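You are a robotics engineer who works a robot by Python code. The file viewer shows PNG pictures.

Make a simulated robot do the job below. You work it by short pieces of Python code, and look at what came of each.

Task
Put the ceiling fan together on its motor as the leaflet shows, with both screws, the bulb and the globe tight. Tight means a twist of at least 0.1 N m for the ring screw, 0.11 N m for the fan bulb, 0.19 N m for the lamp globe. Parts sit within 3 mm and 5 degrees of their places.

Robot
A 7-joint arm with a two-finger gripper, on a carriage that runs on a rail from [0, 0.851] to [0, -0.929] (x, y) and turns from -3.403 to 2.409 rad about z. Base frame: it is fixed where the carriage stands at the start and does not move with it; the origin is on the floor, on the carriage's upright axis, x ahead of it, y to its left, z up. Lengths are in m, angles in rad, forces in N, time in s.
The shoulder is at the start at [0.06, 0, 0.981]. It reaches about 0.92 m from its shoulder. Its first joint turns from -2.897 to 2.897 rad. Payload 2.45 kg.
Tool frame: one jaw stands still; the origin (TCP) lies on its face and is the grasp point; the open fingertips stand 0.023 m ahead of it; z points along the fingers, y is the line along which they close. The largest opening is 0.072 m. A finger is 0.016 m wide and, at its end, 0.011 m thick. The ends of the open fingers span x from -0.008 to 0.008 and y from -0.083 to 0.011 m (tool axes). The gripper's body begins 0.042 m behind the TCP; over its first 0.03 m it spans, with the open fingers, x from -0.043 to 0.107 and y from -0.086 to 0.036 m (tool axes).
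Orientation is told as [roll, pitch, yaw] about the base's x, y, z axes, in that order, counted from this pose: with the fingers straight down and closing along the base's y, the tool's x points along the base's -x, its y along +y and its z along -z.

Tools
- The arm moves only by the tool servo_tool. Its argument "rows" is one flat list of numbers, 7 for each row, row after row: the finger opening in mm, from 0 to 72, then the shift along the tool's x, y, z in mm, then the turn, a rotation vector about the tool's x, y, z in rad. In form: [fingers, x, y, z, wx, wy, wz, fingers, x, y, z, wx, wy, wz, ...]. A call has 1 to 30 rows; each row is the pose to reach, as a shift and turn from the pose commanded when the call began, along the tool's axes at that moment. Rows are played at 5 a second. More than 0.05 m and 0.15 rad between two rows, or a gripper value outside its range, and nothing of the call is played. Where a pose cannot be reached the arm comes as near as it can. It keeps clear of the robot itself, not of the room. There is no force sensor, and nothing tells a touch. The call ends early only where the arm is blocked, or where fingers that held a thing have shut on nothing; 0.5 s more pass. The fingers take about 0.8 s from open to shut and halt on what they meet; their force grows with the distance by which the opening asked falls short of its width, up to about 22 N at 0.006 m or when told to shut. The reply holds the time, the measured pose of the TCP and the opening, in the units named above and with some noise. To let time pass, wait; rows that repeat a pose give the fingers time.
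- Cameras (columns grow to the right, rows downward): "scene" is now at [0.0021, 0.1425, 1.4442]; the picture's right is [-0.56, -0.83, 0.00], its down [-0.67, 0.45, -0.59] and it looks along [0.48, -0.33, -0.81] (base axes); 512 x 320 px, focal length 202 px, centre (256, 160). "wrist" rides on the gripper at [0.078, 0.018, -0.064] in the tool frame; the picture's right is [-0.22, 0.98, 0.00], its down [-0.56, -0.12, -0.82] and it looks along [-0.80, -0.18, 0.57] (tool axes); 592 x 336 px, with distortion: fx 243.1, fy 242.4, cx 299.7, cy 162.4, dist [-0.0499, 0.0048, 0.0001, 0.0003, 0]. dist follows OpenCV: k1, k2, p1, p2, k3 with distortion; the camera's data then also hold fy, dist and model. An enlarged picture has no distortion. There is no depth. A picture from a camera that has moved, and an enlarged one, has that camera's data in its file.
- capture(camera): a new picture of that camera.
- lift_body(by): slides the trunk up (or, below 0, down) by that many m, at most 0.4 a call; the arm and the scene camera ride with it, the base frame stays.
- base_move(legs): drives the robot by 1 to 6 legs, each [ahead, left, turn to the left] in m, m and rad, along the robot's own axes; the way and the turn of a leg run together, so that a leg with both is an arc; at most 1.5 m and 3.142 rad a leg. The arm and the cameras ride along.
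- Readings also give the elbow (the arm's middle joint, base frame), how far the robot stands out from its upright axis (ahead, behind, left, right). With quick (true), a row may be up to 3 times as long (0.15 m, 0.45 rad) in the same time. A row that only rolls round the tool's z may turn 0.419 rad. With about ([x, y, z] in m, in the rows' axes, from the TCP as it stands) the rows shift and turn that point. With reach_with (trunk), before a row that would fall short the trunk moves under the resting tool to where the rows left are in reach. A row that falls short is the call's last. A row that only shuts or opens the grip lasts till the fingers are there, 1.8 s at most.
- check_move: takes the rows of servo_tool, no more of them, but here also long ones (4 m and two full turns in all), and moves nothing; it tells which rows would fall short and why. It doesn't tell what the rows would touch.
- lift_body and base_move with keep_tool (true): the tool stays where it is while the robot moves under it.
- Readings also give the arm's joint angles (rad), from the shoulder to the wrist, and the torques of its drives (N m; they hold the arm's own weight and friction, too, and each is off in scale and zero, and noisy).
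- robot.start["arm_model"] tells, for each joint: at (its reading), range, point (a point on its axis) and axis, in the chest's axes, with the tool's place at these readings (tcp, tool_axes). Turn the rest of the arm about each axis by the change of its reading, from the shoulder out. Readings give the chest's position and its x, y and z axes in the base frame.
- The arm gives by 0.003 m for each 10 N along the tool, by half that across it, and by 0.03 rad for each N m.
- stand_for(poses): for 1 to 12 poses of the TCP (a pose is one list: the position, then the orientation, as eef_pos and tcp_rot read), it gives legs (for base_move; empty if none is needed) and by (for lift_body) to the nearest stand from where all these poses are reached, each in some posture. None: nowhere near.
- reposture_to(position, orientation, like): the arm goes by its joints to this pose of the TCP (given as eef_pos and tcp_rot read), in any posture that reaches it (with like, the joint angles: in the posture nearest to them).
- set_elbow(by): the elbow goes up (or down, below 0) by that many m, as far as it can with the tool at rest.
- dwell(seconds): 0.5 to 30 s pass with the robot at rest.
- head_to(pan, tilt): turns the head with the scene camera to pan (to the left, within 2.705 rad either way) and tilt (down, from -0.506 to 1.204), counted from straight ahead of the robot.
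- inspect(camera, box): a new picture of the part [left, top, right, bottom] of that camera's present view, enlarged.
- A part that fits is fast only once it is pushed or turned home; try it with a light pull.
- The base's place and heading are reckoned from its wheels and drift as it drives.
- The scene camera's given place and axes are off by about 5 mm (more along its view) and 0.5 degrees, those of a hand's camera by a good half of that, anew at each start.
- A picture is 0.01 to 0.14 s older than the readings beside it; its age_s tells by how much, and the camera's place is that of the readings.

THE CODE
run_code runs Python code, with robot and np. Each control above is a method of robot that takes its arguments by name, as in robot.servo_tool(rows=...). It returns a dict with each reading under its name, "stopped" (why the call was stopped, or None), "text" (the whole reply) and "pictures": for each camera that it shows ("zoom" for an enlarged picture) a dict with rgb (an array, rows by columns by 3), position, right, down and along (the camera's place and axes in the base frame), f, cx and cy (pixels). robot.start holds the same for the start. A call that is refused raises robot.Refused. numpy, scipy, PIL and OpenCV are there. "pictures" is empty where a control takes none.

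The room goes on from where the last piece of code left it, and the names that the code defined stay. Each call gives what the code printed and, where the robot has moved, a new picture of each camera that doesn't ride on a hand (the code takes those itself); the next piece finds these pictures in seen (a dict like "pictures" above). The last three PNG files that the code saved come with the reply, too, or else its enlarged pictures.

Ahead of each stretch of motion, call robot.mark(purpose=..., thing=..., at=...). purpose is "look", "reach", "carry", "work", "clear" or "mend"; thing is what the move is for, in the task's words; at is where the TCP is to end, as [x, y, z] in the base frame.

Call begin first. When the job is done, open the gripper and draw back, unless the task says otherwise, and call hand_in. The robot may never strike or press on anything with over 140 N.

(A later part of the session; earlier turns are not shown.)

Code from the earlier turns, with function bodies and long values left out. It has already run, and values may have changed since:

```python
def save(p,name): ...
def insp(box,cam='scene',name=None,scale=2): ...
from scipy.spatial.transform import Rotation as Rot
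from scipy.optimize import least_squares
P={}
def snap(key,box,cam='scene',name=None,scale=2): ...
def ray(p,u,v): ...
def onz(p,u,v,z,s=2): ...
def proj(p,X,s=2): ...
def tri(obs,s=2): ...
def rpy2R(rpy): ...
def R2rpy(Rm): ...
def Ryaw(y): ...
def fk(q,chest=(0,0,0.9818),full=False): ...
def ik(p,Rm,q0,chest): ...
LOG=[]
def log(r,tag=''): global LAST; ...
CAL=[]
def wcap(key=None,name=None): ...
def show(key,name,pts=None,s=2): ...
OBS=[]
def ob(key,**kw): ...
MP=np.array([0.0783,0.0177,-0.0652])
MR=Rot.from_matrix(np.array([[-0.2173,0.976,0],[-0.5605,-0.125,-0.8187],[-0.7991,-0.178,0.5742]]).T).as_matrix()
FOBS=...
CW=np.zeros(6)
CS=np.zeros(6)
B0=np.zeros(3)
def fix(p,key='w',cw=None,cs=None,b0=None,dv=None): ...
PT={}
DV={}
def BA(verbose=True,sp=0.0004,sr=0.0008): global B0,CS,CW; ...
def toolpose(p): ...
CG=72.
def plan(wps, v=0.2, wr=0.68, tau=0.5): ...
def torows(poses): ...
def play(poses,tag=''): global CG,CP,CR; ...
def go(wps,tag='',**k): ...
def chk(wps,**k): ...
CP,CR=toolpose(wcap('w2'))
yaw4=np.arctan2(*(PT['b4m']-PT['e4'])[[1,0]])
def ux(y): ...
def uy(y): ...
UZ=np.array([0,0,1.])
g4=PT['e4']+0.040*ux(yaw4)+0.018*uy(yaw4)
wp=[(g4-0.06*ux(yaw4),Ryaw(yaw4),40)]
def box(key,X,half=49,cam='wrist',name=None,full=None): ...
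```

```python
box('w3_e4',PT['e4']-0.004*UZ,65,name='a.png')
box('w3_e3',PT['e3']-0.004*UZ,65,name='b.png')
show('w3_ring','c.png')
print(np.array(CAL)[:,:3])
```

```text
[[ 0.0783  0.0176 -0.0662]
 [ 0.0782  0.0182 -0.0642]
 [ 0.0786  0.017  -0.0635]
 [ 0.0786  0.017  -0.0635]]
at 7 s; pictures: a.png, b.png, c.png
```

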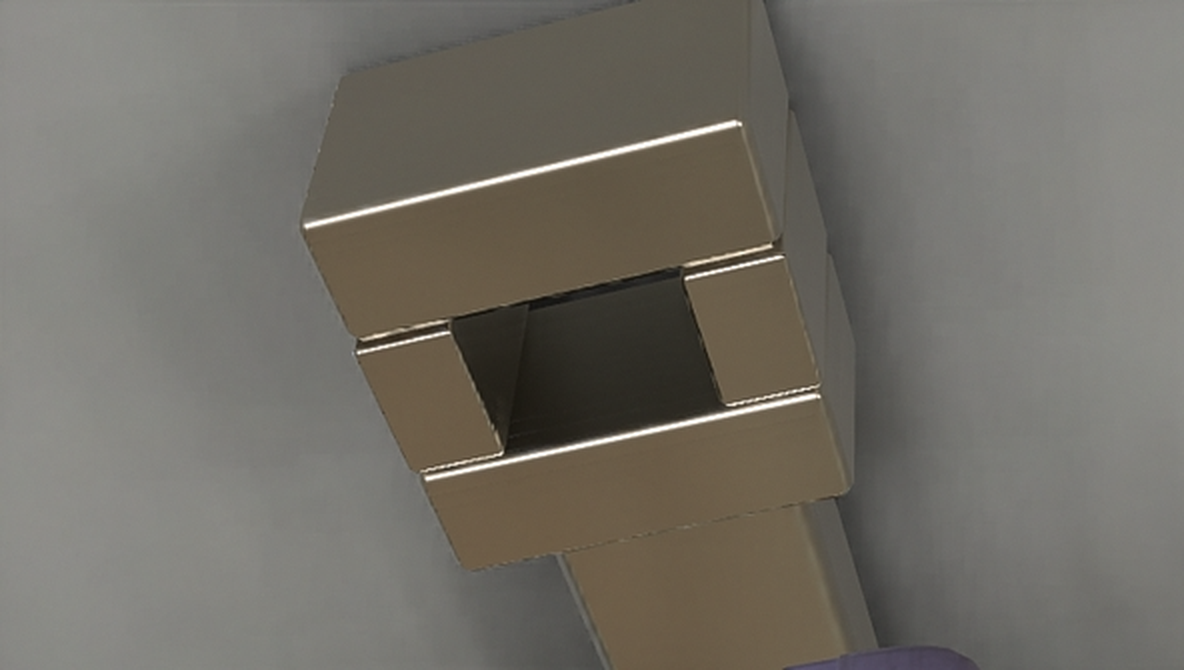

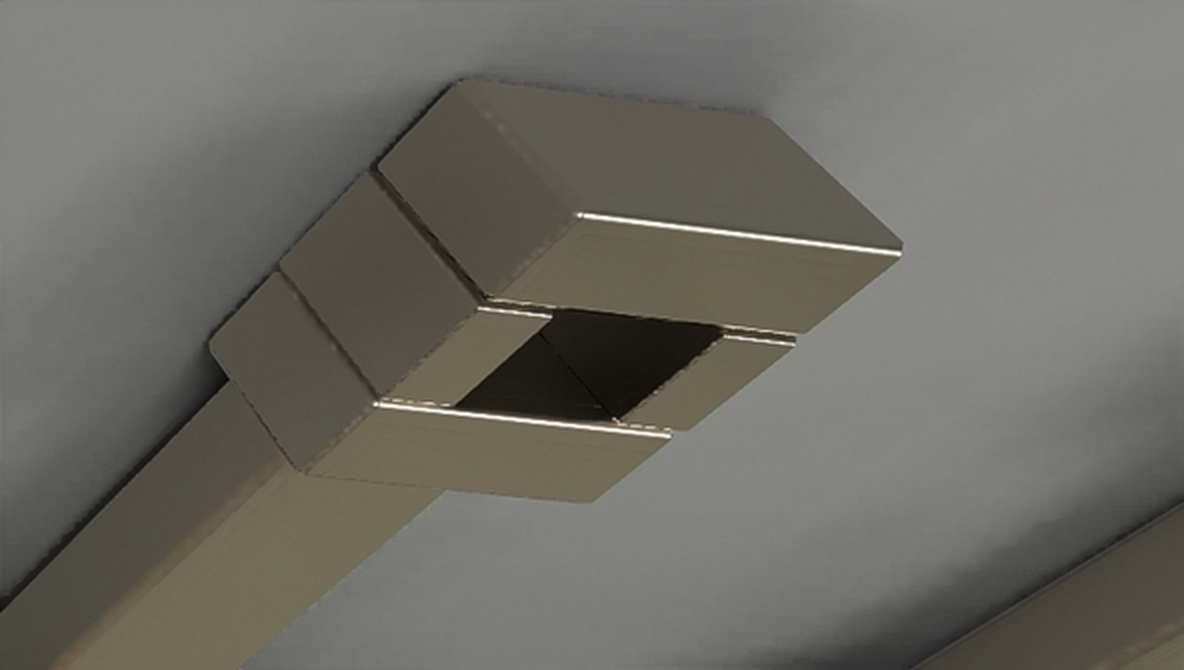

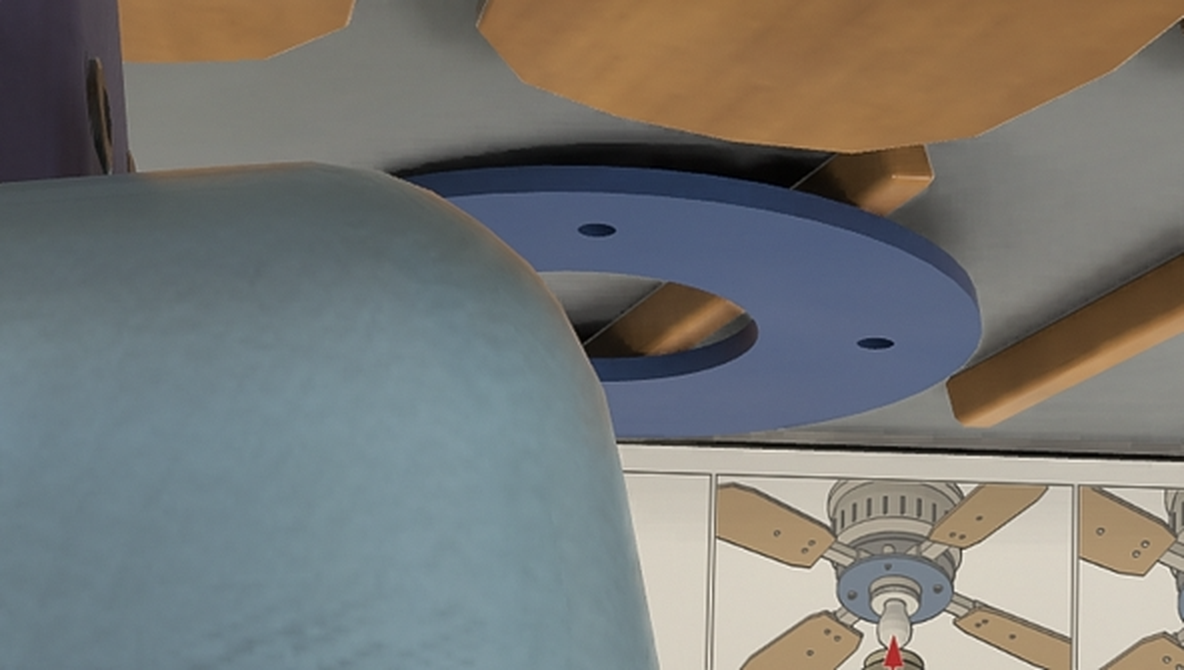

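```python
def isect(a,c,b,d):
    a,b,c,d=[np.r_[x,1.] for x in (a,b,c,d)]; x=np.cross(np.cross(a,c),np.cross(b,d)); return tuple(x[:2]/x[2])
def obeye(key,n,a,b,c,d): ob(key,**{n+'a':a,n+'b':b,n+'c':c,n+'d':d})
obeye('w3_e4','e4',(742,121),(301,227),(465,573),(851,492)); ob('w3_e4',e4=isect((742,121),(465,573),(301,227),(851,492)),e4bb=(341,76))
obeye('w3_e3','e3',(904,253),(574,212),(300,472),(591,504)); ob('w3_e3',e3=isect((904,253),(300,472),(574,212),(591,504)),e3ab=(768,115),e3bb=(458,77))
obeye('w1_b4','e4',(331,100),(225,177),(323,279),(428,209)); ob('w1_b4',e4bb=(235,127),q4l=(615,336),q4r=(425,429))
obeye('w1_b23','e3',(425,224),(316,249),(331,341),(434,319)); ob('w1_b23',e3ab=(419,190),e3bb=(311,215),q3l=(491,447),q3r=(304,465))
obeye('w2_b4','e4',(425,283),(314,357),(422,451),(531,384)); ob('w2_b4',b4l=(722,607),b4r=(669,627))
ob('w2_b23',b2l=(782,483),b2r=(728,487),b2m=(735,597),b3l=(418,571),b3r=(371,573))
ob('w3_b3',b3r=(573,333),b3l=(671,354),b3m=(447,495),b2m=(1047,504),q3r=(533,202),q3l=(922,287))
ob('w3_ring',r2=(596,230),r1=(875,344)); ob('w3_b4',q4l=(786,399),q4r=(482,406))
FOBS+= [('w3_b4',(0.008,-0.0402,0.023),(244,347)),('w3_b4',(-0.008,-0.0402,0.023),(314,438))]
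MP=np.array([0.0783,0.0177,-0.0646])
BA(sp=0.0005)
W=fix(P['w3_b4'],'w3',dv=DV['w3'])
yaw4=np.arctan2(*(PT['b4m']-PT['e4'])[[1,0]]); Rb=np.array([ux(yaw4),uy(yaw4),UZ]); print(yaw4)
for n in ['e4a','e4b','e4c','e4d','e4bb','q4l','q4r','b4l','b4r','b4m']: print(n,1000*Rb@(PT[n]-PT['e4']))
for dz in (0.004,0.006):
  print([np.round(1000*Rb@(onz(W,*uv,PT['e4'][2]-dz)-PT['e4']),1) for uv in [(504,228),(578,395),(626,201),(650,276)]])
W=fix(P['w1_b4'],'w1',dv=DV['w1'])
for dz in (0.004,0.006):
  print([np.round(1000*Rb@(onz(W,*uv,PT['e4'][2]-dz)-PT['e4']),1) for uv in [(358,259),(483,390),(426,212),(555,351)]])
```

```text
w0_motor {'p135': (np.float64(-2.0), np.float64(3.0))}
finger mm [-0.4324 -0.2206]
finger mm [-0.1249  0.0752]
finger mm [-0.188   0.3016]
finger mm [ 0.4381 -0.3737]
finger mm [0.4978 0.2162]
CW [ 0.0035 -0.0016  0.0018  0.0035  0.0015  0.0002] [0.0006 0.0004 0.001  0.0019 0.0019 0.0025] 
CS [ 0.0003 -0.0006  0.0013  0.0006  0.0012  0.0055] B0 [0.0001 0.0013 0.0011]
b1l [ 0.4236 -0.449   0.7563] [0.0019 0.0011 0.0019]
b1r [ 0.4192 -0.4642  0.7541] [0.0019 0.0011 0.0019]
b2l [ 0.4022 -0.6239  0.7558] [0.0013 0.0008 0.0014]
b2m [ 0.4524 -0.6328  0.7545] [0.0012 0.0009 0.0013]
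b2r [ 0.402  -0.6399  0.7531] [0.0013 0.0008 0.0014]
b3l [ 0.4129 -0.7414  0.7558] [0.0011 0.0008 0.0012]
b3m [ 0.4629 -0.7495  0.7545] [0.0012 0.0008 0.0012]
b3r [ 0.413  -0.7573  0.7529] [0.0011 0.0008 0.0012]
b4l [ 0.4034 -0.9056  0.7558] [0.0012 0.0008 0.0014]
b4m [ 0.4534 -0.8956  0.7542] [0.0014 0.0009 0.0016]
b4r [ 0.4094 -0.9207  0.7527] [0.0012 0.0009 0.0014]
bossN [ 0.4858 -0.1976  0.8572] [0.0022 0.0015 0.0018]
cap [0.3837 0.074  0.8491] [0.0027 0.0021 0.002 ]
cross [0.7935 0.0756 0.9639] [0.003  0.0026 0.0024]
dh [0.7948 0.0748 0.8073] [0.0031 0.0025 0.0027]
e2 [ 0.3164 -0.6295  0.7576] [0.0012 0.0008 0.0014]
e2a [ 0.3032 -0.6132  0.7561] [0.0013 0.0008 0.0014]
e2ab [ 0.302  -0.6134  0.7395] [0.0013 0.0008 0.0015]
e2b [ 0.3019 -0.6448  0.7571] [0.0012 0.0008 0.0014]
e2c [ 0.3299 -0.6447  0.7589] [0.0012 0.0008 0.0014]
e2d [ 0.3315 -0.6137  0.7579] [0.0013 0.0008 0.0015]
e3 [ 0.3278 -0.7493  0.7568] [0.001  0.0008 0.0011]
e3a [ 0.3137 -0.7329  0.7563] [0.001  0.0008 0.0011]
e3ab [ 0.3132 -0.7328  0.7369] [0.0011 0.0008 0.0011]
e3b [ 0.3137 -0.7644  0.756 ] [0.001  0.0008 0.0011]
e3bb [ 0.3131 -0.7646  0.7374] [0.001  0.0008 0.0011]
e3c [ 0.3426 -0.764   0.7562] [0.001  0.0008 0.0011]
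e3d [ 0.3425 -0.7329  0.7566] [0.0011 0.0008 0.0011]
e4 [ 0.3253 -0.9418  0.7584] [0.0011 0.0007 0.0013]
e4a [ 0.3075 -0.9326  0.7568] [0.001  0.0007 0.0013]
e4b [ 0.3178 -0.9613  0.7576] [0.0012 0.0007 0.0016]
e4bb [ 0.316  -0.9608  0.7413] [0.0013 0.0008 0.002 ]
e4c [ 0.3455 -0.9514  0.7567] [0.0012 0.0007 0.0013]
e4d [ 0.3345 -0.9224  0.7567] [0.0011 0.0007 0.0012]
k1 [0.7377 0.045  0.8076] [0.003  0.0024 0.0026]
k2 [0.7378 0.0453 0.7386] [0.0031 0.0023 0.0027]
k3 [0.7885 0.1373 0.8076] [0.0033 0.0027 0.0028]
k4 [0.7888 0.1372 0.7382] [0.0033 0.0026 0.0029]
k5 [0.7991 0.012  0.8083] [0.003  0.0024 0.0026]
p135 [ 0.5011 -0.1581  0.8591] [0.0023 0.0016 0.0019]
pinL [ 0.5432 -0.1405  0.8664] [0.0023 0.0017 0.0019]
pinR [ 0.5432 -0.2548  0.8663] [0.0021 0.0015 0.0018]
pm135 [ 0.5026 -0.2364  0.8567] [0.0021 0.0015 0.0018]
q3l [ 0.3893 -0.7188  0.7578] [0.0011 0.0008 0.0012]
q3r [ 0.3883 -0.7787  0.7482] [0.0011 0.0008 0.0012]
q4l [ 0.3721 -0.8934  0.7594] [0.0011 0.0007 0.0012]
q4r [ 0.3939 -0.9487  0.7472] [0.0013 0.0008 0.0014]
r1 [ 0.6807 -0.6639  0.7586] [0.0014 0.0012 0.0016]
r2 [ 0.6458 -0.7361  0.7495] [0.0014 0.0011 0.0015]
r3 [ 0.7186 -0.771   0.7451] [0.0016 0.0013 0.0016]
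r4 [ 0.7534 -0.6988  0.7544] [0.0017 0.0014 0.0017]
sc1 [0.4834 0.1963 0.7575] [0.0031 0.0025 0.0027]
sock [ 0.5424 -0.1975  0.8833] [0.0022 0.0016 0.0018]
st1 [ 0.6157 -0.5888  0.7474] [0.0016 0.0012 0.0017]
st1b [ 0.6131 -0.5877  0.7394] [0.0016 0.0012 0.0017]
st1e [ 0.7725 -0.5882  0.7491] [0.0019 0.0015 0.0019]
st2 [ 0.6144 -0.6884  0.7485] [0.0015 0.0011 0.0016]
sw [0.7669 0.0889 0.8469] [0.0031 0.0025 0.0026]
0.34656176333384864
e4a [-13.6196  14.7331  -1.5885]
e4b [-13.6106 -15.7581  -0.7954]
e4c [ 15.7806 -15.9018  -1.6295]
e4d [15.2773 15.168  -1.6271]
e4bb [-15.2025 -14.6622 -17.0287]
q4l [60.5329 29.6698  1.0518]
q4r [ 62.2429 -29.7709 -11.1972]
b4l [85.777   7.539  -2.5508]
b4r [86.2827 -8.6784 -5.6701]
b4m [136.1715  -0.      -4.1998]
[array([18. , -8.8, -4. ]), array([56.3, -8.1, -4. ]), array([17.4, 11. , -4. ]), array([32.2, 11.3, -4. ])]
[array([19.4, -9.5, -6. ]), array([58.3, -8.7, -6. ]), array([18.8, 10.6, -6. ]), array([33.9, 10.9, -6. ])]
[array([17.2, -7.5, -4. ]), array([57.8, -7. , -4. ]), array([16.8, 12.5, -4. ]), array([58.8, 13.4, -4. ])]
[array([18.1, -8.6, -6. ]), array([58.8, -8.2, -6. ]), array([17.7, 11.5, -6. ]), array([59.8, 12.4, -6. ])]
at 7 s; pictures: none, as the robot has not moved
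```

```python
ZT=0.738
def camT(key):
    q=dict(P[key]); q.update(position=MP,right=MR[:,0],down=MR[:,1],along=MR[:,2]); return fix(q,'w')
E4=np.mean([PT['e4'+c] for c in 'abcd'],0)
g=E4+0.045*ux(yaw4)+0.0125*uy(yaw4); g[2]=ZT+0.0255
robot.mark(purpose='reach',thing='fan blade',at=g.tolist())
go([(g+0.03*UZ,None,36),(g,None,36,0.06)],'down4',v=0.12,tau=0.4)
wcap('w4','a.png'); snap('w4_e',[130,0,370,136],'wrist','b.png')
```

```text
down4[8] t 8.8 pos [0.3634, -0.9154, 0.7768] rot [-0.004, 0.005, 0.348] g 0.036 stop None
   q [1.089, 0.864, 0.086, 1.333, -0.386, 1.107, -1.642] tau [0.52, -7.15, -0.21, 0.89, 0.26, -0.03, -0.06]
   err mm [-0.2152 -2.0583 13.8733] mrad [-4.4512  3.5535  2.7082] | eef err [-1.0148 -0.5356 13.3   ]
at 9 s; pictures: scene, a.png, b.png
```

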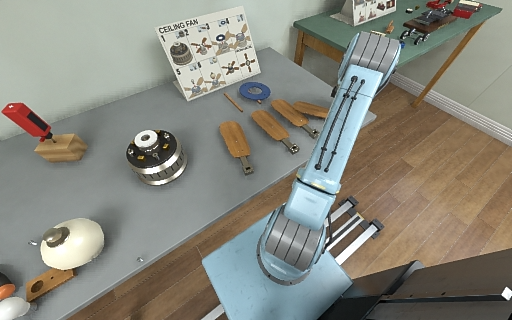

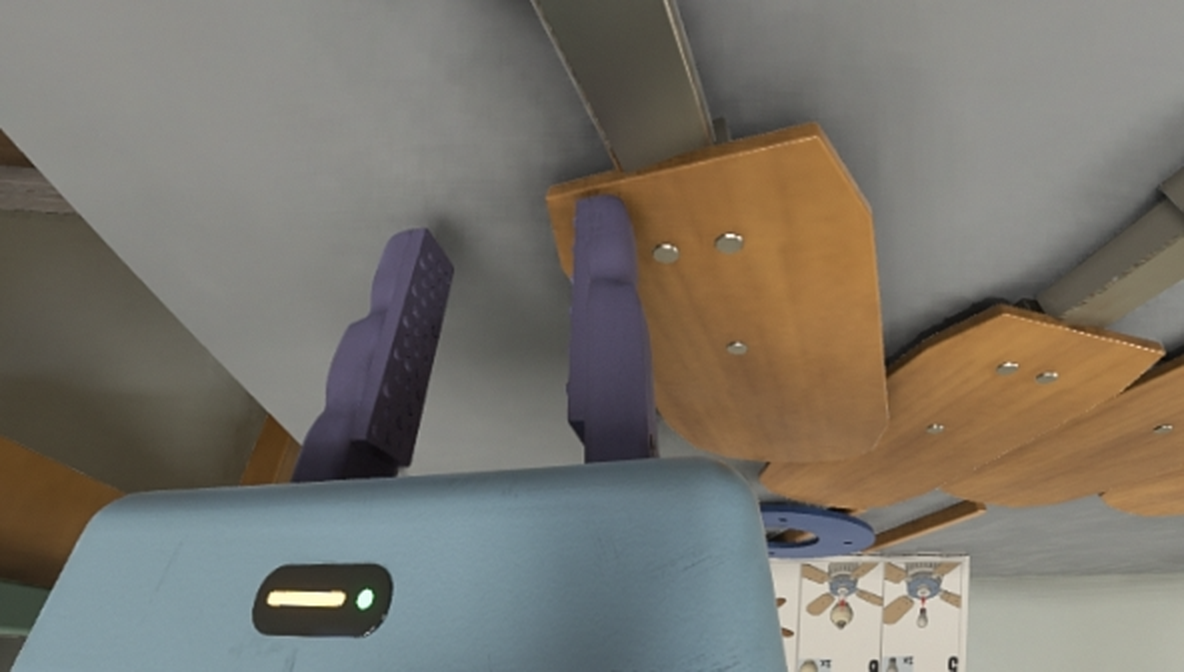

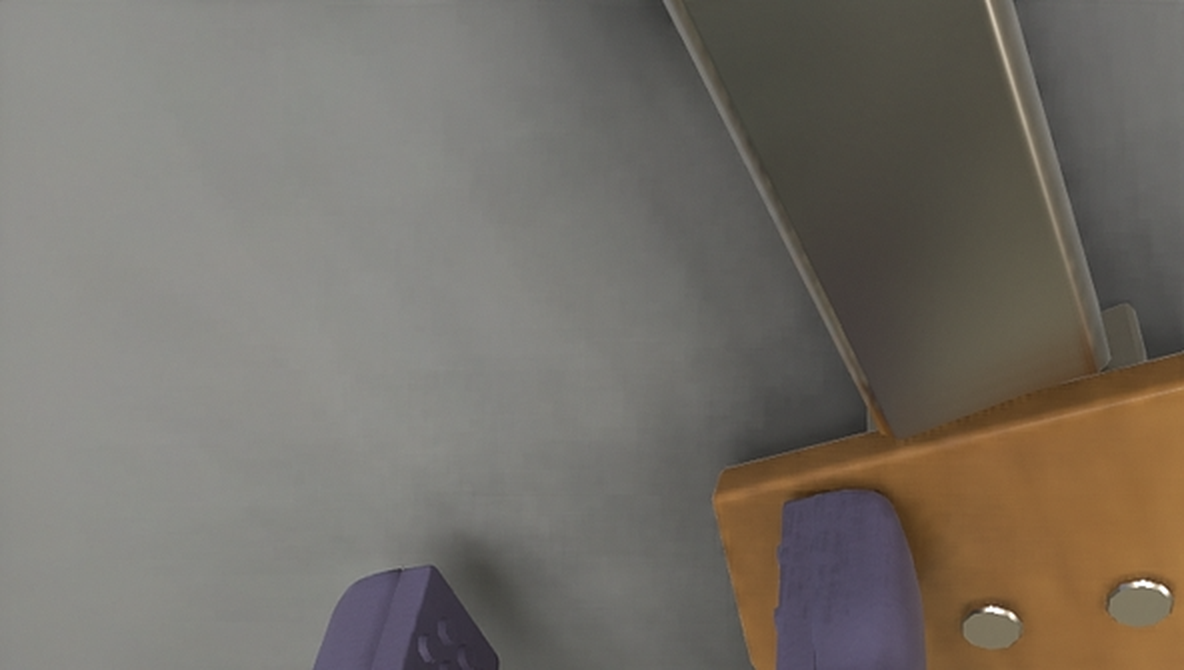

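```python
snap('w4_r',[305,100,445,190],'wrist','a.png'); snap('w4_r3',[450,165,592,230],'wrist','b.png'); snap('s4_b',[270,80,355,135],'scene','c.png')
W=fix(P['w4'],'w4')
for n,uv in dict(b4l=(729,243),b4r=(666,253),b4m=(736,348),q4l=(820,136),q4r=(547,198),b3r=(1007,369),b3l=(1046,378),b3m=(934,429)).items():
    X=onz(W,*uv,PT[n][2]); print(n,X,1000*(X-PT[n]))
```

```text
b4l [ 0.3639 -0.8815  0.7558] [-39.515  24.106   0.   ]
b4r [ 0.3725 -0.8947  0.7527] [-36.8782  25.9311   0.    ]
b4m [ 0.4112 -0.8618  0.7542] [-42.1161  33.7385   0.    ]
q4l [ 0.3311 -0.8759  0.7594] [-40.995  17.419   0.   ]
q4r [ 0.3633 -0.9259  0.7472] [-30.6337  22.7318   0.    ]
b3r [ 0.4136 -0.7559  0.7529] [0.6259 1.412  0.    ]
b3l [ 0.4133 -0.7407  0.7558] [0.3687 0.7001 0.    ]
b3m [ 0.4636 -0.7489  0.7545] [0.6475 0.5994 0.    ]
at 9 s; pictures: a.png, b.png, c.png
```

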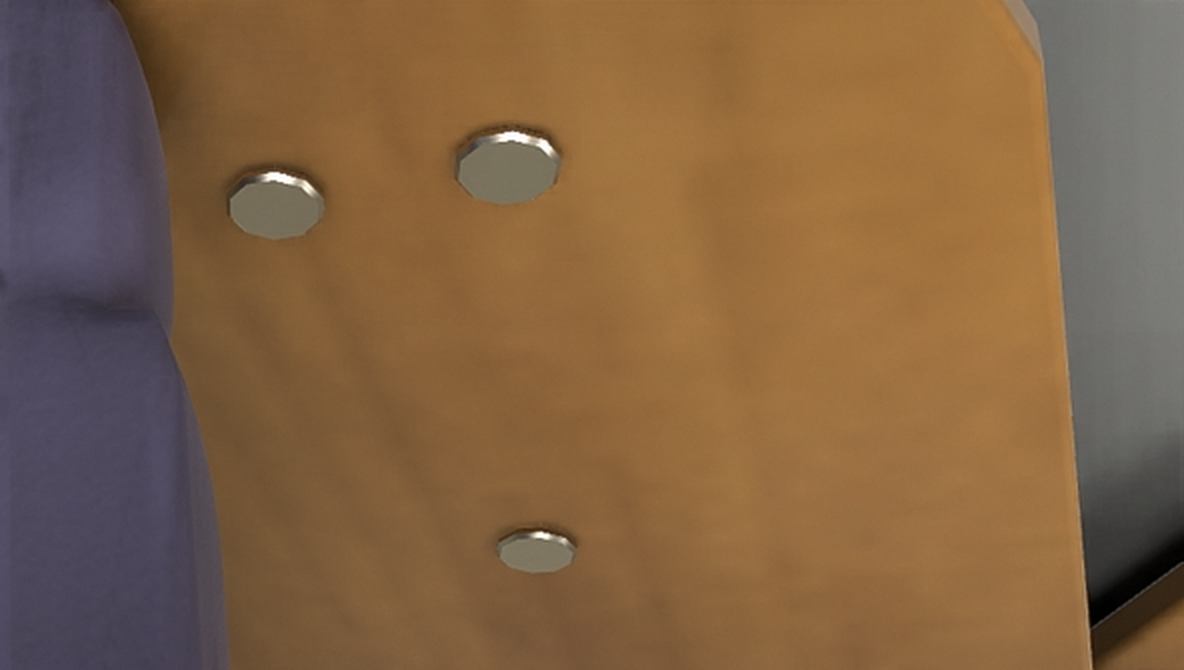

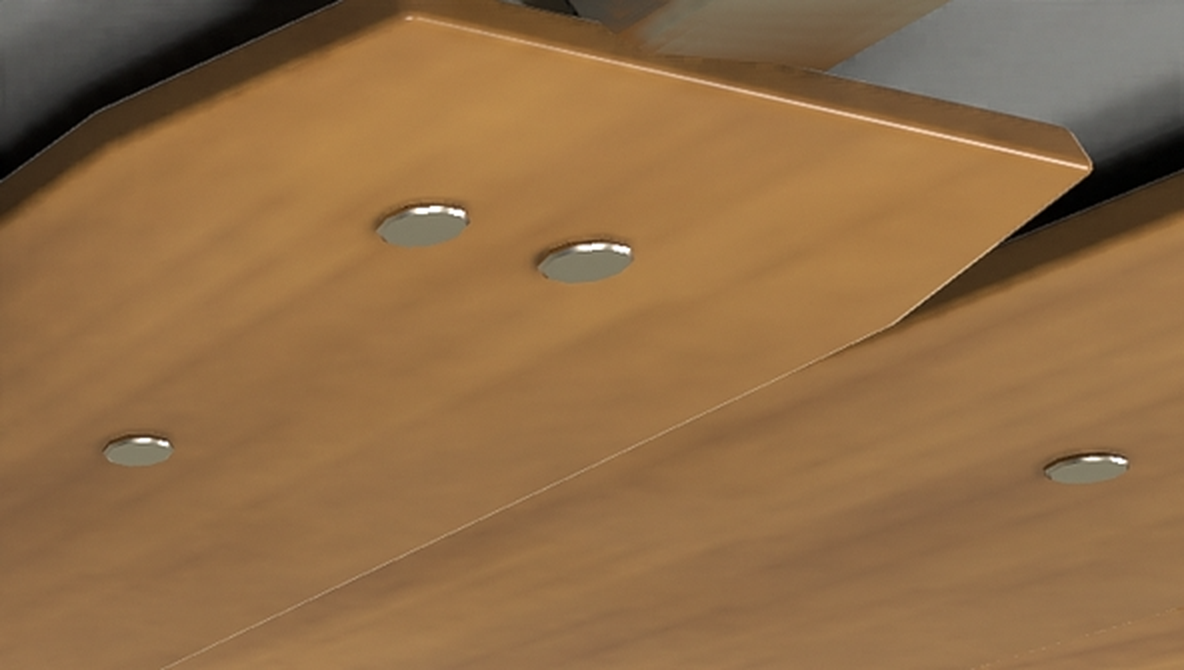

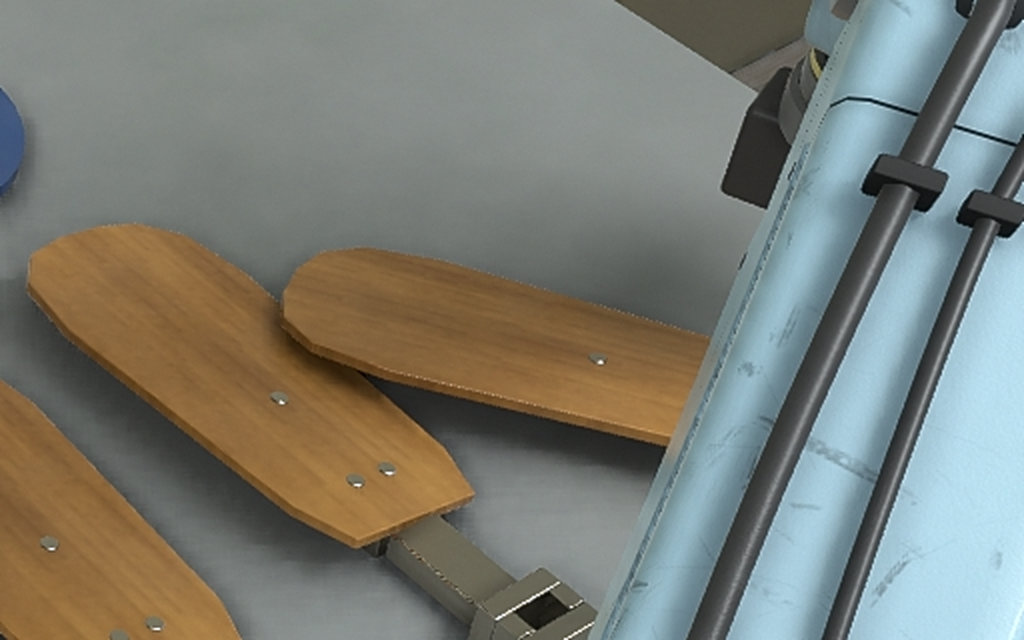

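```python
W=fix(P['w4_r'],'w4')
l=onz(W,508,168,0.7558); r_=onz(W,276,206,0.7529); m=onz(W,537,552,0.7545)
mid=(l+r_)/2; yaw4=np.arctan2(*(m-mid)[[1,0]]); E4=mid-0.0848*ux(yaw4); print(yaw4,E4,np.linalg.norm(m-mid))
GX=0.040
g=E4+GX*ux(yaw4)+0.0125*uy(yaw4); g[2]=ZT+0.0255
robot.mark(purpose='mend',thing='fan blade',at=g.tolist())
go([(np.r_[CP[:2],0.80],None,36),(np.r_[g[:2],0.795],Ryaw(yaw4),36),(np.r_[g[:2],0.783],None,36)],'re4',v=0.12,tau=0.4)
wcap('w5','a.png'); snap('w5_e',[130,0,370,136],'wrist','b.png')
```

```text
0.5564341802041994 [ 0.2964 -0.9328  0.7544] 0.05027018466497166
re4[6] t 10.4 pos [0.3241, -0.9021, 0.7814] rot [0.0, 0.003, 0.557] g 0.036 stop None
   q [1.176, 0.785, 0.141, 1.491, -0.407, 1.023, -1.834] tau [1.11, -22.04, 0.68, -6.9, 0.11, -0.14, -0.05]
   err mm [-1.4    -1.6366 -1.0571] mrad [-0.5876  1.869   0.5096] | eef err [ 0.2979 -1.0624 -1.6   ]
at 10 s; pictures: scene, a.png, b.png
```

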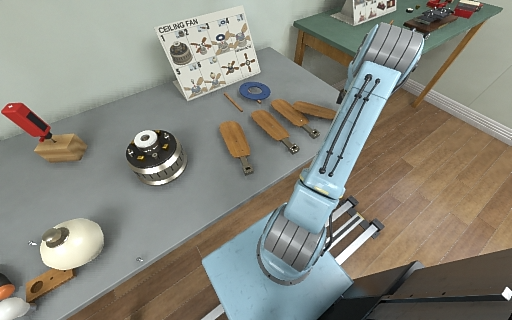

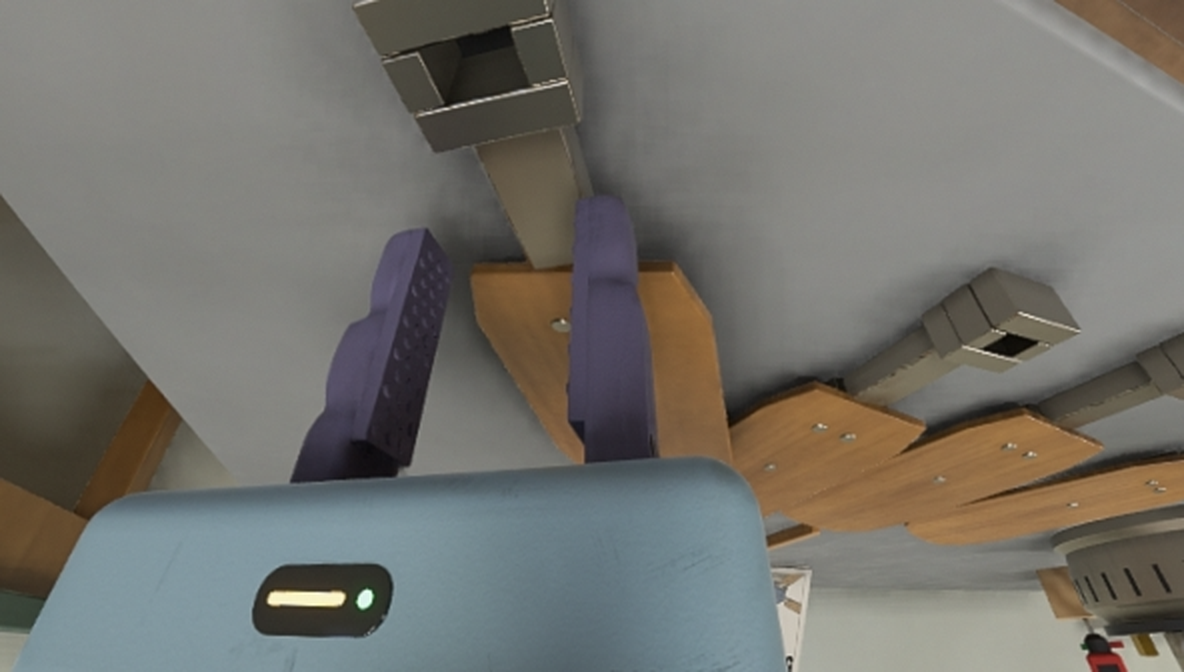

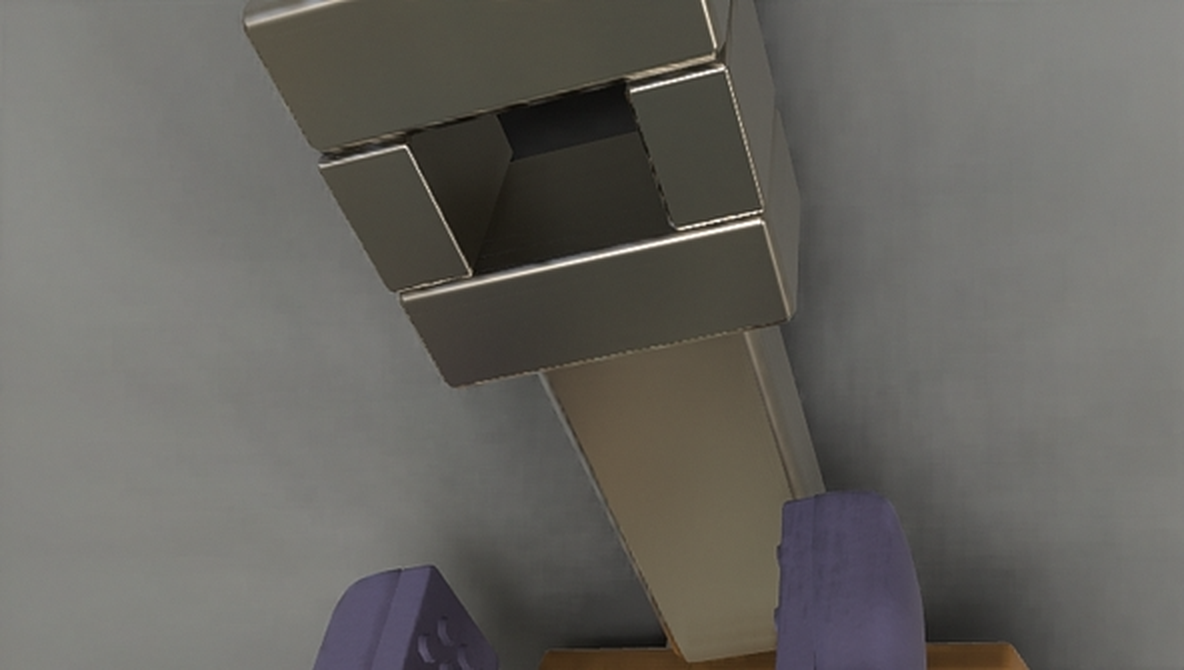

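```python
C=camT('w5_e')
for z in (0.024,0.025,0.026):
    print(z,{n:np.round(1000*onz(C,*uv,z)[:2],1).tolist() for n,uv in dict(b=(245,27),c=(450,388),d=(792,321),h1=(410,137),h2=(628,80),h3=(676,230),h4=(472,279)).items()})
for z in (0.041,0.043,0.045): print(z,1000*onz(C,513,160,z), 1000*onz(C,800,205,z))
for z in (0.029,0.031): print(z,[np.round(1000*onz(C,*uv,z)[:2],1).tolist() for uv in [(540,374),(684,660),(752,331),(797,495)]])
```

```text
0.024 {'b': [54.0, -25.0], 'c': [25.3, -25.2], 'd': [25.0, 5.7], 'h1': [45.1, -17.8], 'h2': [45.3, -0.9], 'h3': [34.4, -1.2], 'h4': [34.2, -18.6]}
0.025 {'b': [53.7, -25.5], 'c': [24.7, -25.8], 'd': [24.4, 5.5], 'h1': [44.8, -18.2], 'h2': [44.9, -1.2], 'h3': [33.9, -1.4], 'h4': [33.7, -19.0]}
0.026 {'b': [53.4, -26.1], 'c': [24.1, -26.3], 'd': [23.8, 5.4], 'h1': [44.4, -18.7], 'h2': [44.5, -1.4], 'h3': [33.4, -1.7], 'h4': [33.2, -19.5]}
0.041 [ 35.122  -17.5416  41.    ] [25.7633  6.2765 41.    ]
0.043 [ 34.3117 -18.2879  43.    ] [24.7717  5.9916 43.    ]
0.045 [ 33.5014 -19.0342  45.    ] [23.7802  5.7066 45.    ]
0.029 [[21.9, -19.1], [-18.2, -18.9], [21.8, 1.1], [3.1, 0.5]]
0.031 [[20.6, -20.0], [-20.3, -19.8], [20.6, 0.7], [1.5, 0.1]]
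at 10 s; pictures: none, as the robot has not moved
```

```python
def T(x=0,y=0,z=0): return CP+CR@np.array([x,y,z])/1000
robot.mark(purpose='reach',thing='fan blade',at=T(0,0.3,19).tolist())
ps=[(T(0,1.8,2),CR,34),(T(0,2,9),CR,32),(T(0,1.6,16),CR,28),(T(0,0.6,19),CR,25),(T(0,0.3,19),CR,22),(T(0,0.3,19),CR,0)]
play(ps,'grip4')
wcap('w6','a.png'); snap('w6_e',[130,0,370,136],'wrist','b.png')
```

```text
grip4[6] t 12.1 pos [0.324, -0.9032, 0.7766] rot [-0.012, 0.002, 0.555] g 0.0 stop None
   q [1.178, 0.796, 0.141, 1.492, -0.401, 0.997, -1.824] tau [1.09, -9.75, -0.54, -0.6, -0.04, -0.59, -0.04]
   err mm [ 0.1843 -2.3142 12.1707] mrad [-9.7088 -5.5606 -1.2619] | eef err [ 0.3564 -2.4171 12.6   ]
at 12 s; pictures: scene, a.png, b.png
```

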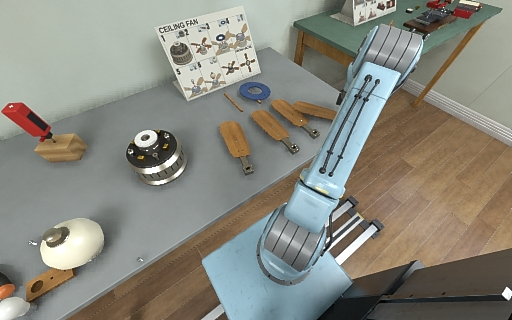

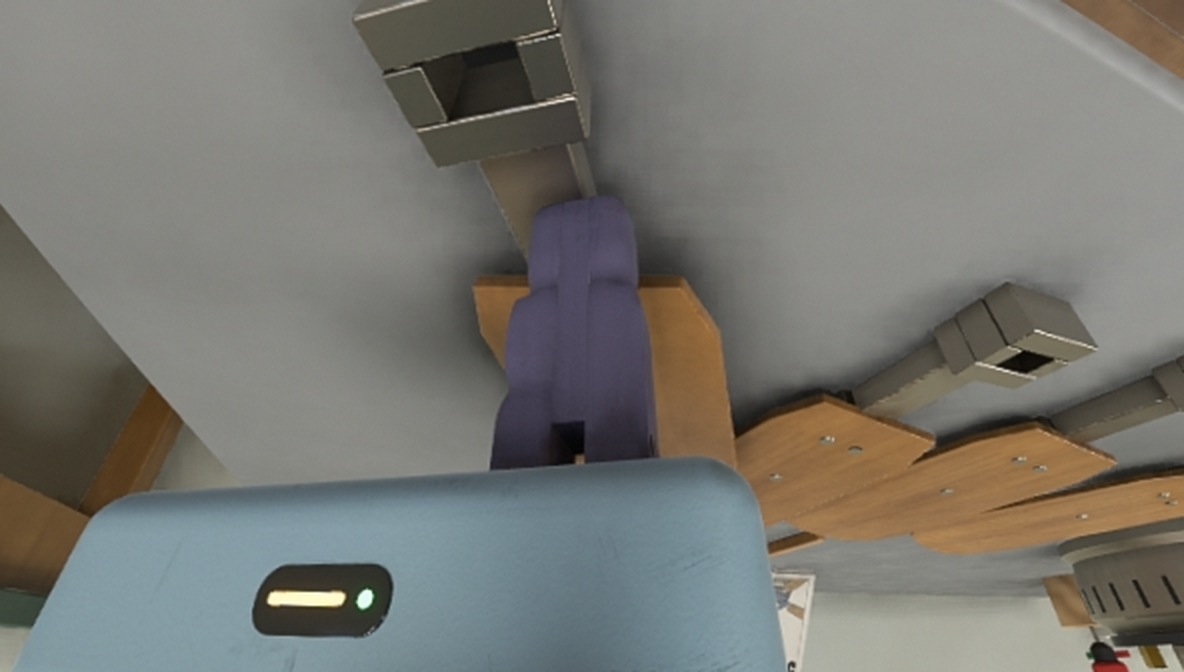

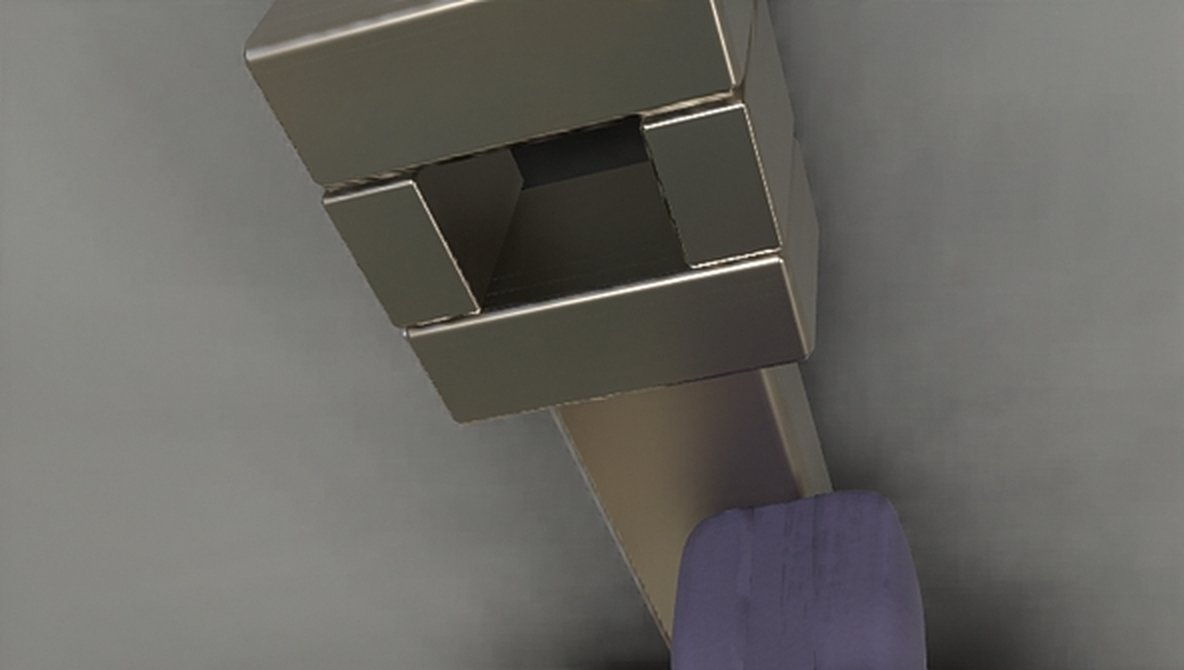

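```python
C=camT('w6_e')
for z in (0.019,0.020,0.021):
    print(z,{n:np.round(1000*onz(C,*uv,z)[:2],1).tolist() for n,uv in dict(b=(245,60),c=(457,424),d=(808,359),h1=(417,172),h2=(641,114),h3=(691,268),h4=(482,314)).items()})
for z in (0.023,0.025): print(z,[np.round(1000*onz(C,*uv,z)[:2],1).tolist() for uv in [(552,410),(668,640),(770,368),(803,495)]])
for z in (0.037,0.039): print(z,[np.round(1000*onz(C,*uv,z)[:2],1).tolist() for uv in [(797,365),(832,490),(524,190)]])
snap('w6_f',[240,85,340,145],'wrist','a.png'); snap('w6_e3',[455,130,565,200],'wrist','b.png')
for tag,r in LOG:
    p,Rm=fk(r['joint angles'],(0,0,0)); A=np.array(r['chest axes']).T
    print(tag,1000*(A@p+[-0.0005,-0.3778,0.8825]-r['eef_pos']),r['chest position'])
print(np.array(CAL)[:,:3]*1000)
```

```text
0.019 {'b': [53.6, -23.5], 'c': [24.9, -23.7], 'd': [24.5, 7.0], 'h1': [44.7, -16.3], 'h2': [44.9, 0.4], 'h3': [33.9, 0.2], 'h4': [33.8, -16.9]}
0.02 {'b': [53.3, -24.1], 'c': [24.3, -24.2], 'd': [23.8, 6.9], 'h1': [44.3, -16.7], 'h2': [44.5, 0.2], 'h3': [33.3, -0.0], 'h4': [33.3, -17.3]}
0.021 {'b': [53.1, -24.6], 'c': [23.6, -24.8], 'd': [23.2, 6.7], 'h1': [43.9, -17.2], 'h2': [44.1, -0.1], 'h3': [32.8, -0.3], 'h4': [32.8, -17.8]}
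0.023 [[21.9, -17.0], [-8.5, -16.9], [21.8, 3.0], [7.8, 2.4]]
0.025 [[20.6, -17.9], [-10.5, -17.8], [20.5, 2.5], [6.2, 2.0]]
0.037 [[12.4, 2.7], [-3.5, 2.7], [34.2, -16.2]]
0.039 [[11.1, 2.3], [-5.2, 2.3], [33.3, -17.0]]
base [  0.2963  -0.5454 -98.3923] [-0.0006, -0.3772, 0.9822]
lift [ 0.5439 -0.1175  0.0626] [-0.0002, -0.3782, 0.8829]
pre4[11] [-0.1673  0.3824  1.0003] [-0.0002, -0.3781, 0.8829]
down4[8] [ 1.4423 -1.8385  1.6505] [-0.0001, -0.3776, 0.8816]
re4[6] [-0.8334  1.1326  1.2061] [-0.0001, -0.3783, 0.8817]
grip4[6] [-0.3618 -0.5094  0.2173] [-0.0007, -0.378, 0.8816]
[[ 78.2691  17.5832 -66.1783]
 [ 78.1789  18.1844 -64.1782]
 [ 78.5919  16.978  -63.4876]
 [ 78.5919  16.978  -63.4876]
 [ 78.1026  15.8268 -65.1741]
 [ 78.1026  15.8268 -65.1741]
 [ 80.1166  18.083  -65.0599]
 [ 80.1166  18.083  -65.0599]
 [ 78.4973  17.8186 -64.0616]
 [ 78.4973  17.8186 -64.0616]]
at 12 s; pictures: a.png, b.png
```

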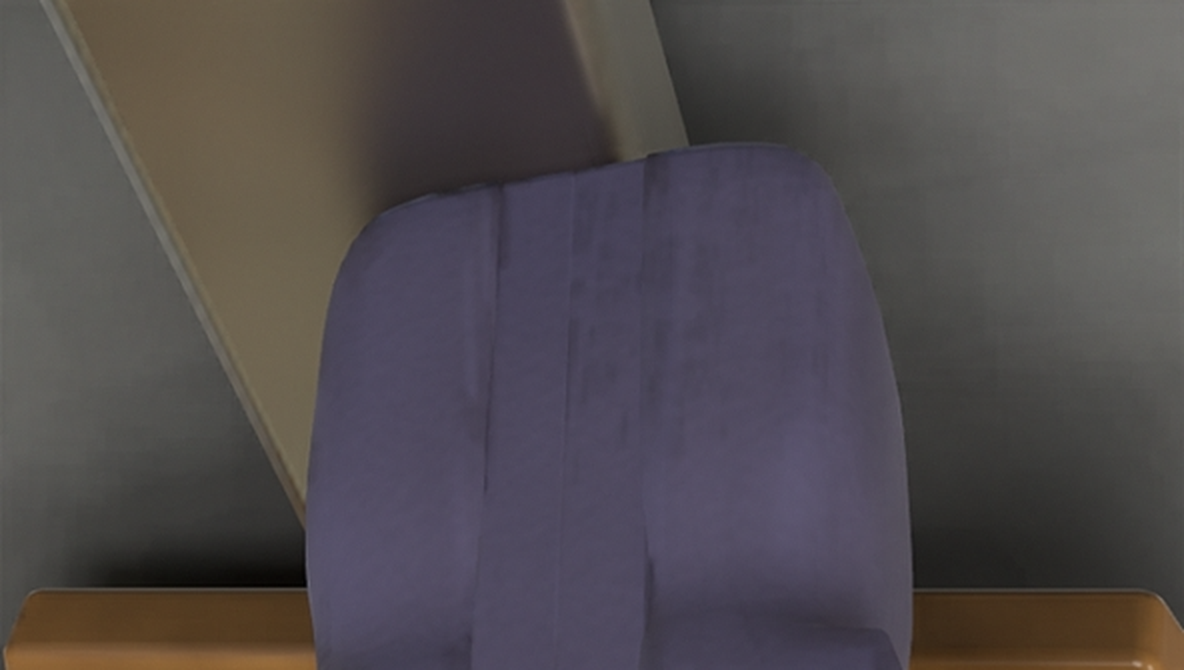

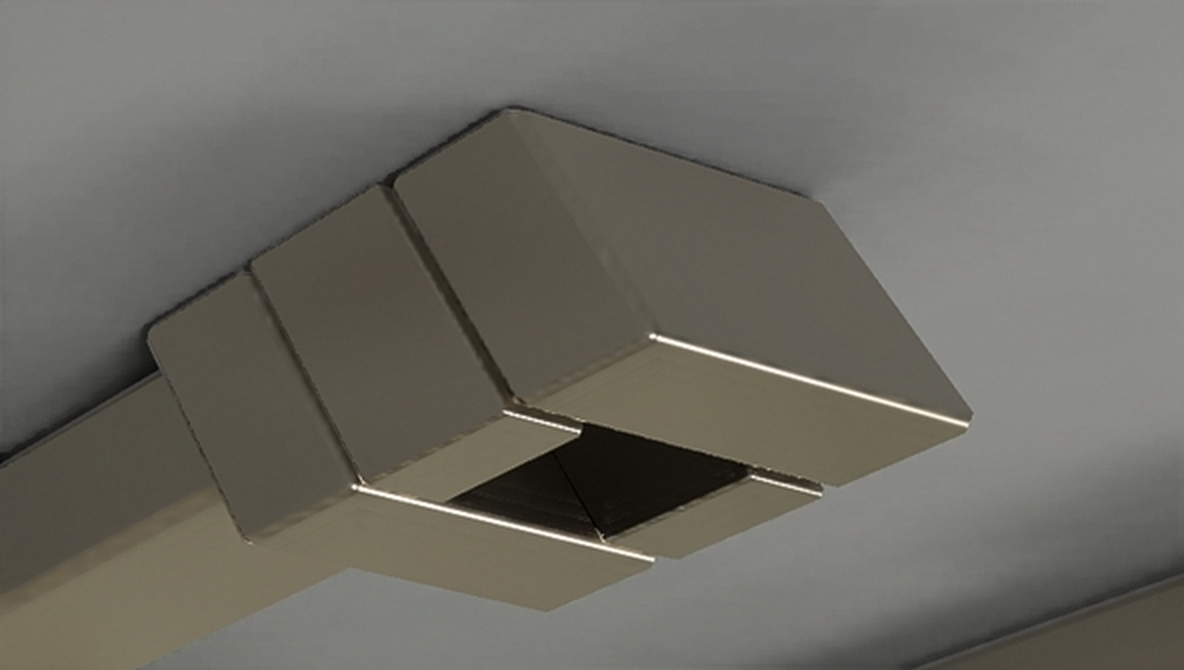

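```python
robot.mark(purpose='mend',thing='fan blade',at=T(0,5,0).tolist())
ps=[(T(0,0,-10),CR,0),(T(0,1,-17),CR,15),(T(0,4,-19),CR,30),(T(0,5.5,-18),CR,36),(T(0,5.5,-15),CR,36),(T(0,5.5,-8),CR,36),(T(0,5,-2),CR,36),(T(0,4,0),CR,36)]
play(ps,'re4b')
wcap('w7','a.png'); snap('w7_e',[130,0,370,136],'wrist','b.png')
```

```text
re4b[8] t 14.0 pos [0.3208, -0.8975, 0.7635] rot [0.001, -0.001, 0.555] g 0.0364 stop None
   q [1.18, 0.803, 0.14, 1.518, -0.394, 0.97, -1.813] tau [0.75, -22.14, 0.62, -7.06, 0.04, -0.15, -0.03]
   err mm [-1.4625 -1.6658  0.5705] mrad [ 2.1989  1.1553 -0.2559] | eef err [-0.731  -0.1137 -0.5   ]
at 14 s; pictures: scene, a.png, b.png
```

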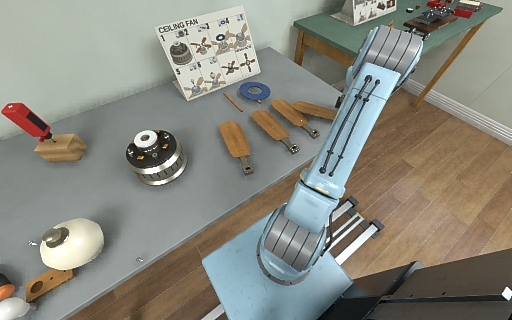

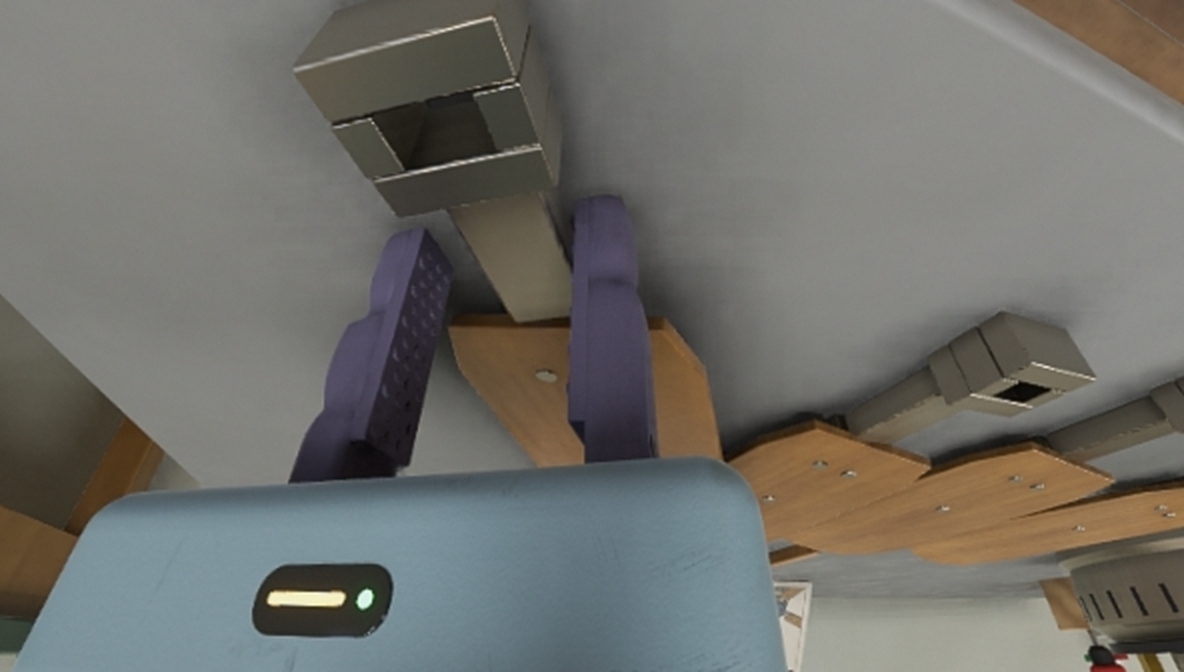

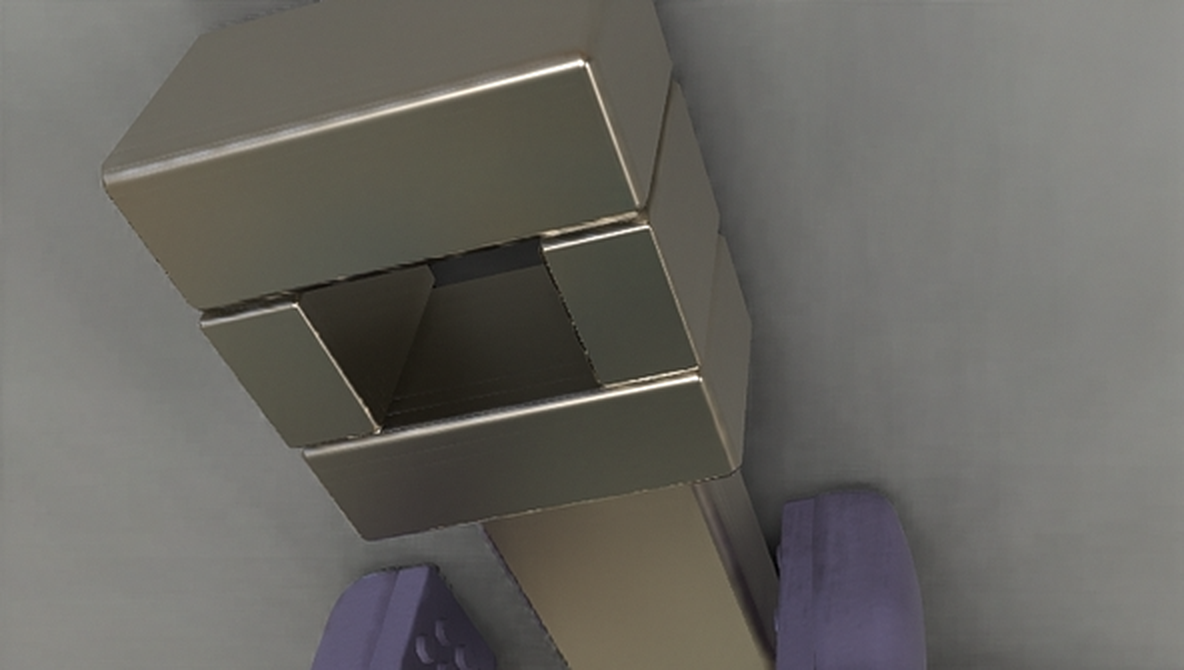

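```python
C=camT('w7_e')
for z in (0.006,0.007):
    print(z,{n:np.round(1000*onz(C,*uv,z)[:2],1).tolist() for n,uv in dict(a=(586,60),b=(102,181),c=(365,543),d=(738,472),h1=(299,294),h2=(539,236),h3=(603,387),h4=(383,433)).items()})
robot.mark(purpose='reach',thing='fan blade',at=T(0,-2.5,0).tolist())
r=play([(T(0,-2,0),CR,27),(T(0,-2.5,0),CR,22),(T(0,-2.5,0),CR,0)],'close4')
wcap('w8'); snap('w8_e',[130,0,370,136],'wrist','a.png')
MC=np.array([0.543,-0.1976,0]); RP=0.0567
def seat(th,z): return MC+(RP+0.039)*ux(th)+0.010*uy(th)+z*UZ
if 0.016<r['grip_width']<0.022:
    th=np.pi/4
    robot.mark(purpose='carry',thing='fan blade',at=seat(th,0.864).tolist())
    st=seat(th,0.96)-0.075*ux(th)-0.02*uy(th)
    wp=[(CP+0.04*UZ,None,0,0.12),(CP+0.35*(st-CP)*[1,1,0]+0.17*UZ,Ryaw(0.65),0),(st,Ryaw(th),0)]
    if 'every row' in chk(wp,v=0.23):
        go(wp,'carry4',v=0.23,tau=0.6)
        wcap('w9','b.png'); snap('w9_e',[130,0,370,136],'wrist','c.png')
```

```text
0.006 {'a': [53.3, 1.8], 'b': [53.5, -28.8], 'c': [24.5, -29.2], 'd': [24.8, 1.9], 'h1': [44.6, -21.7], 'h2': [44.8, -4.9], 'h3': [33.8, -5.2], 'h4': [33.7, -22.1]}
0.007 {'a': [53.0, 1.5], 'b': [53.1, -29.5], 'c': [23.7, -29.9], 'd': [24.0, 1.6], 'h1': [44.1, -22.3], 'h2': [44.3, -5.3], 'h3': [33.2, -5.6], 'h4': [33.1, -22.8]}
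close4[3] t 15.1 pos [0.3218, -0.9001, 0.7642] rot [0.001, 0.0, 0.554] g 0.0212 stop None
   q [1.178, 0.806, 0.14, 1.51, -0.396, 0.977, -1.815] tau [0.93, -22.08, 0.72, -7.24, 0.06, -0.06, -0.12]
   err mm [-1.6147 -0.127   0.1348] mrad [ 1.41    1.3476 -3.3294] | eef err [-1.0514 -0.5909  0.2   ]
22 rows; every row is in reach
carry4[22] t 20.0 pos [0.5664, -0.1909, 0.9598] rot [0.004, 0.001, 0.782] g 0.0212 stop None
   q [-0.058, 0.527, 0.482, 1.447, -0.667, 1.459, -0.648] tau [1.5, -18.77, 1.97, -8.07, 0.05, -0.19, -0.07]
   err mm [ 1.992  -0.1137 -1.6187] mrad [ 3.3151  2.3718 -1.6584] | eef err [ 1.6918 -0.866  -0.2   ]
at 20 s; pictures: scene, a.png, b.png, c.png
```

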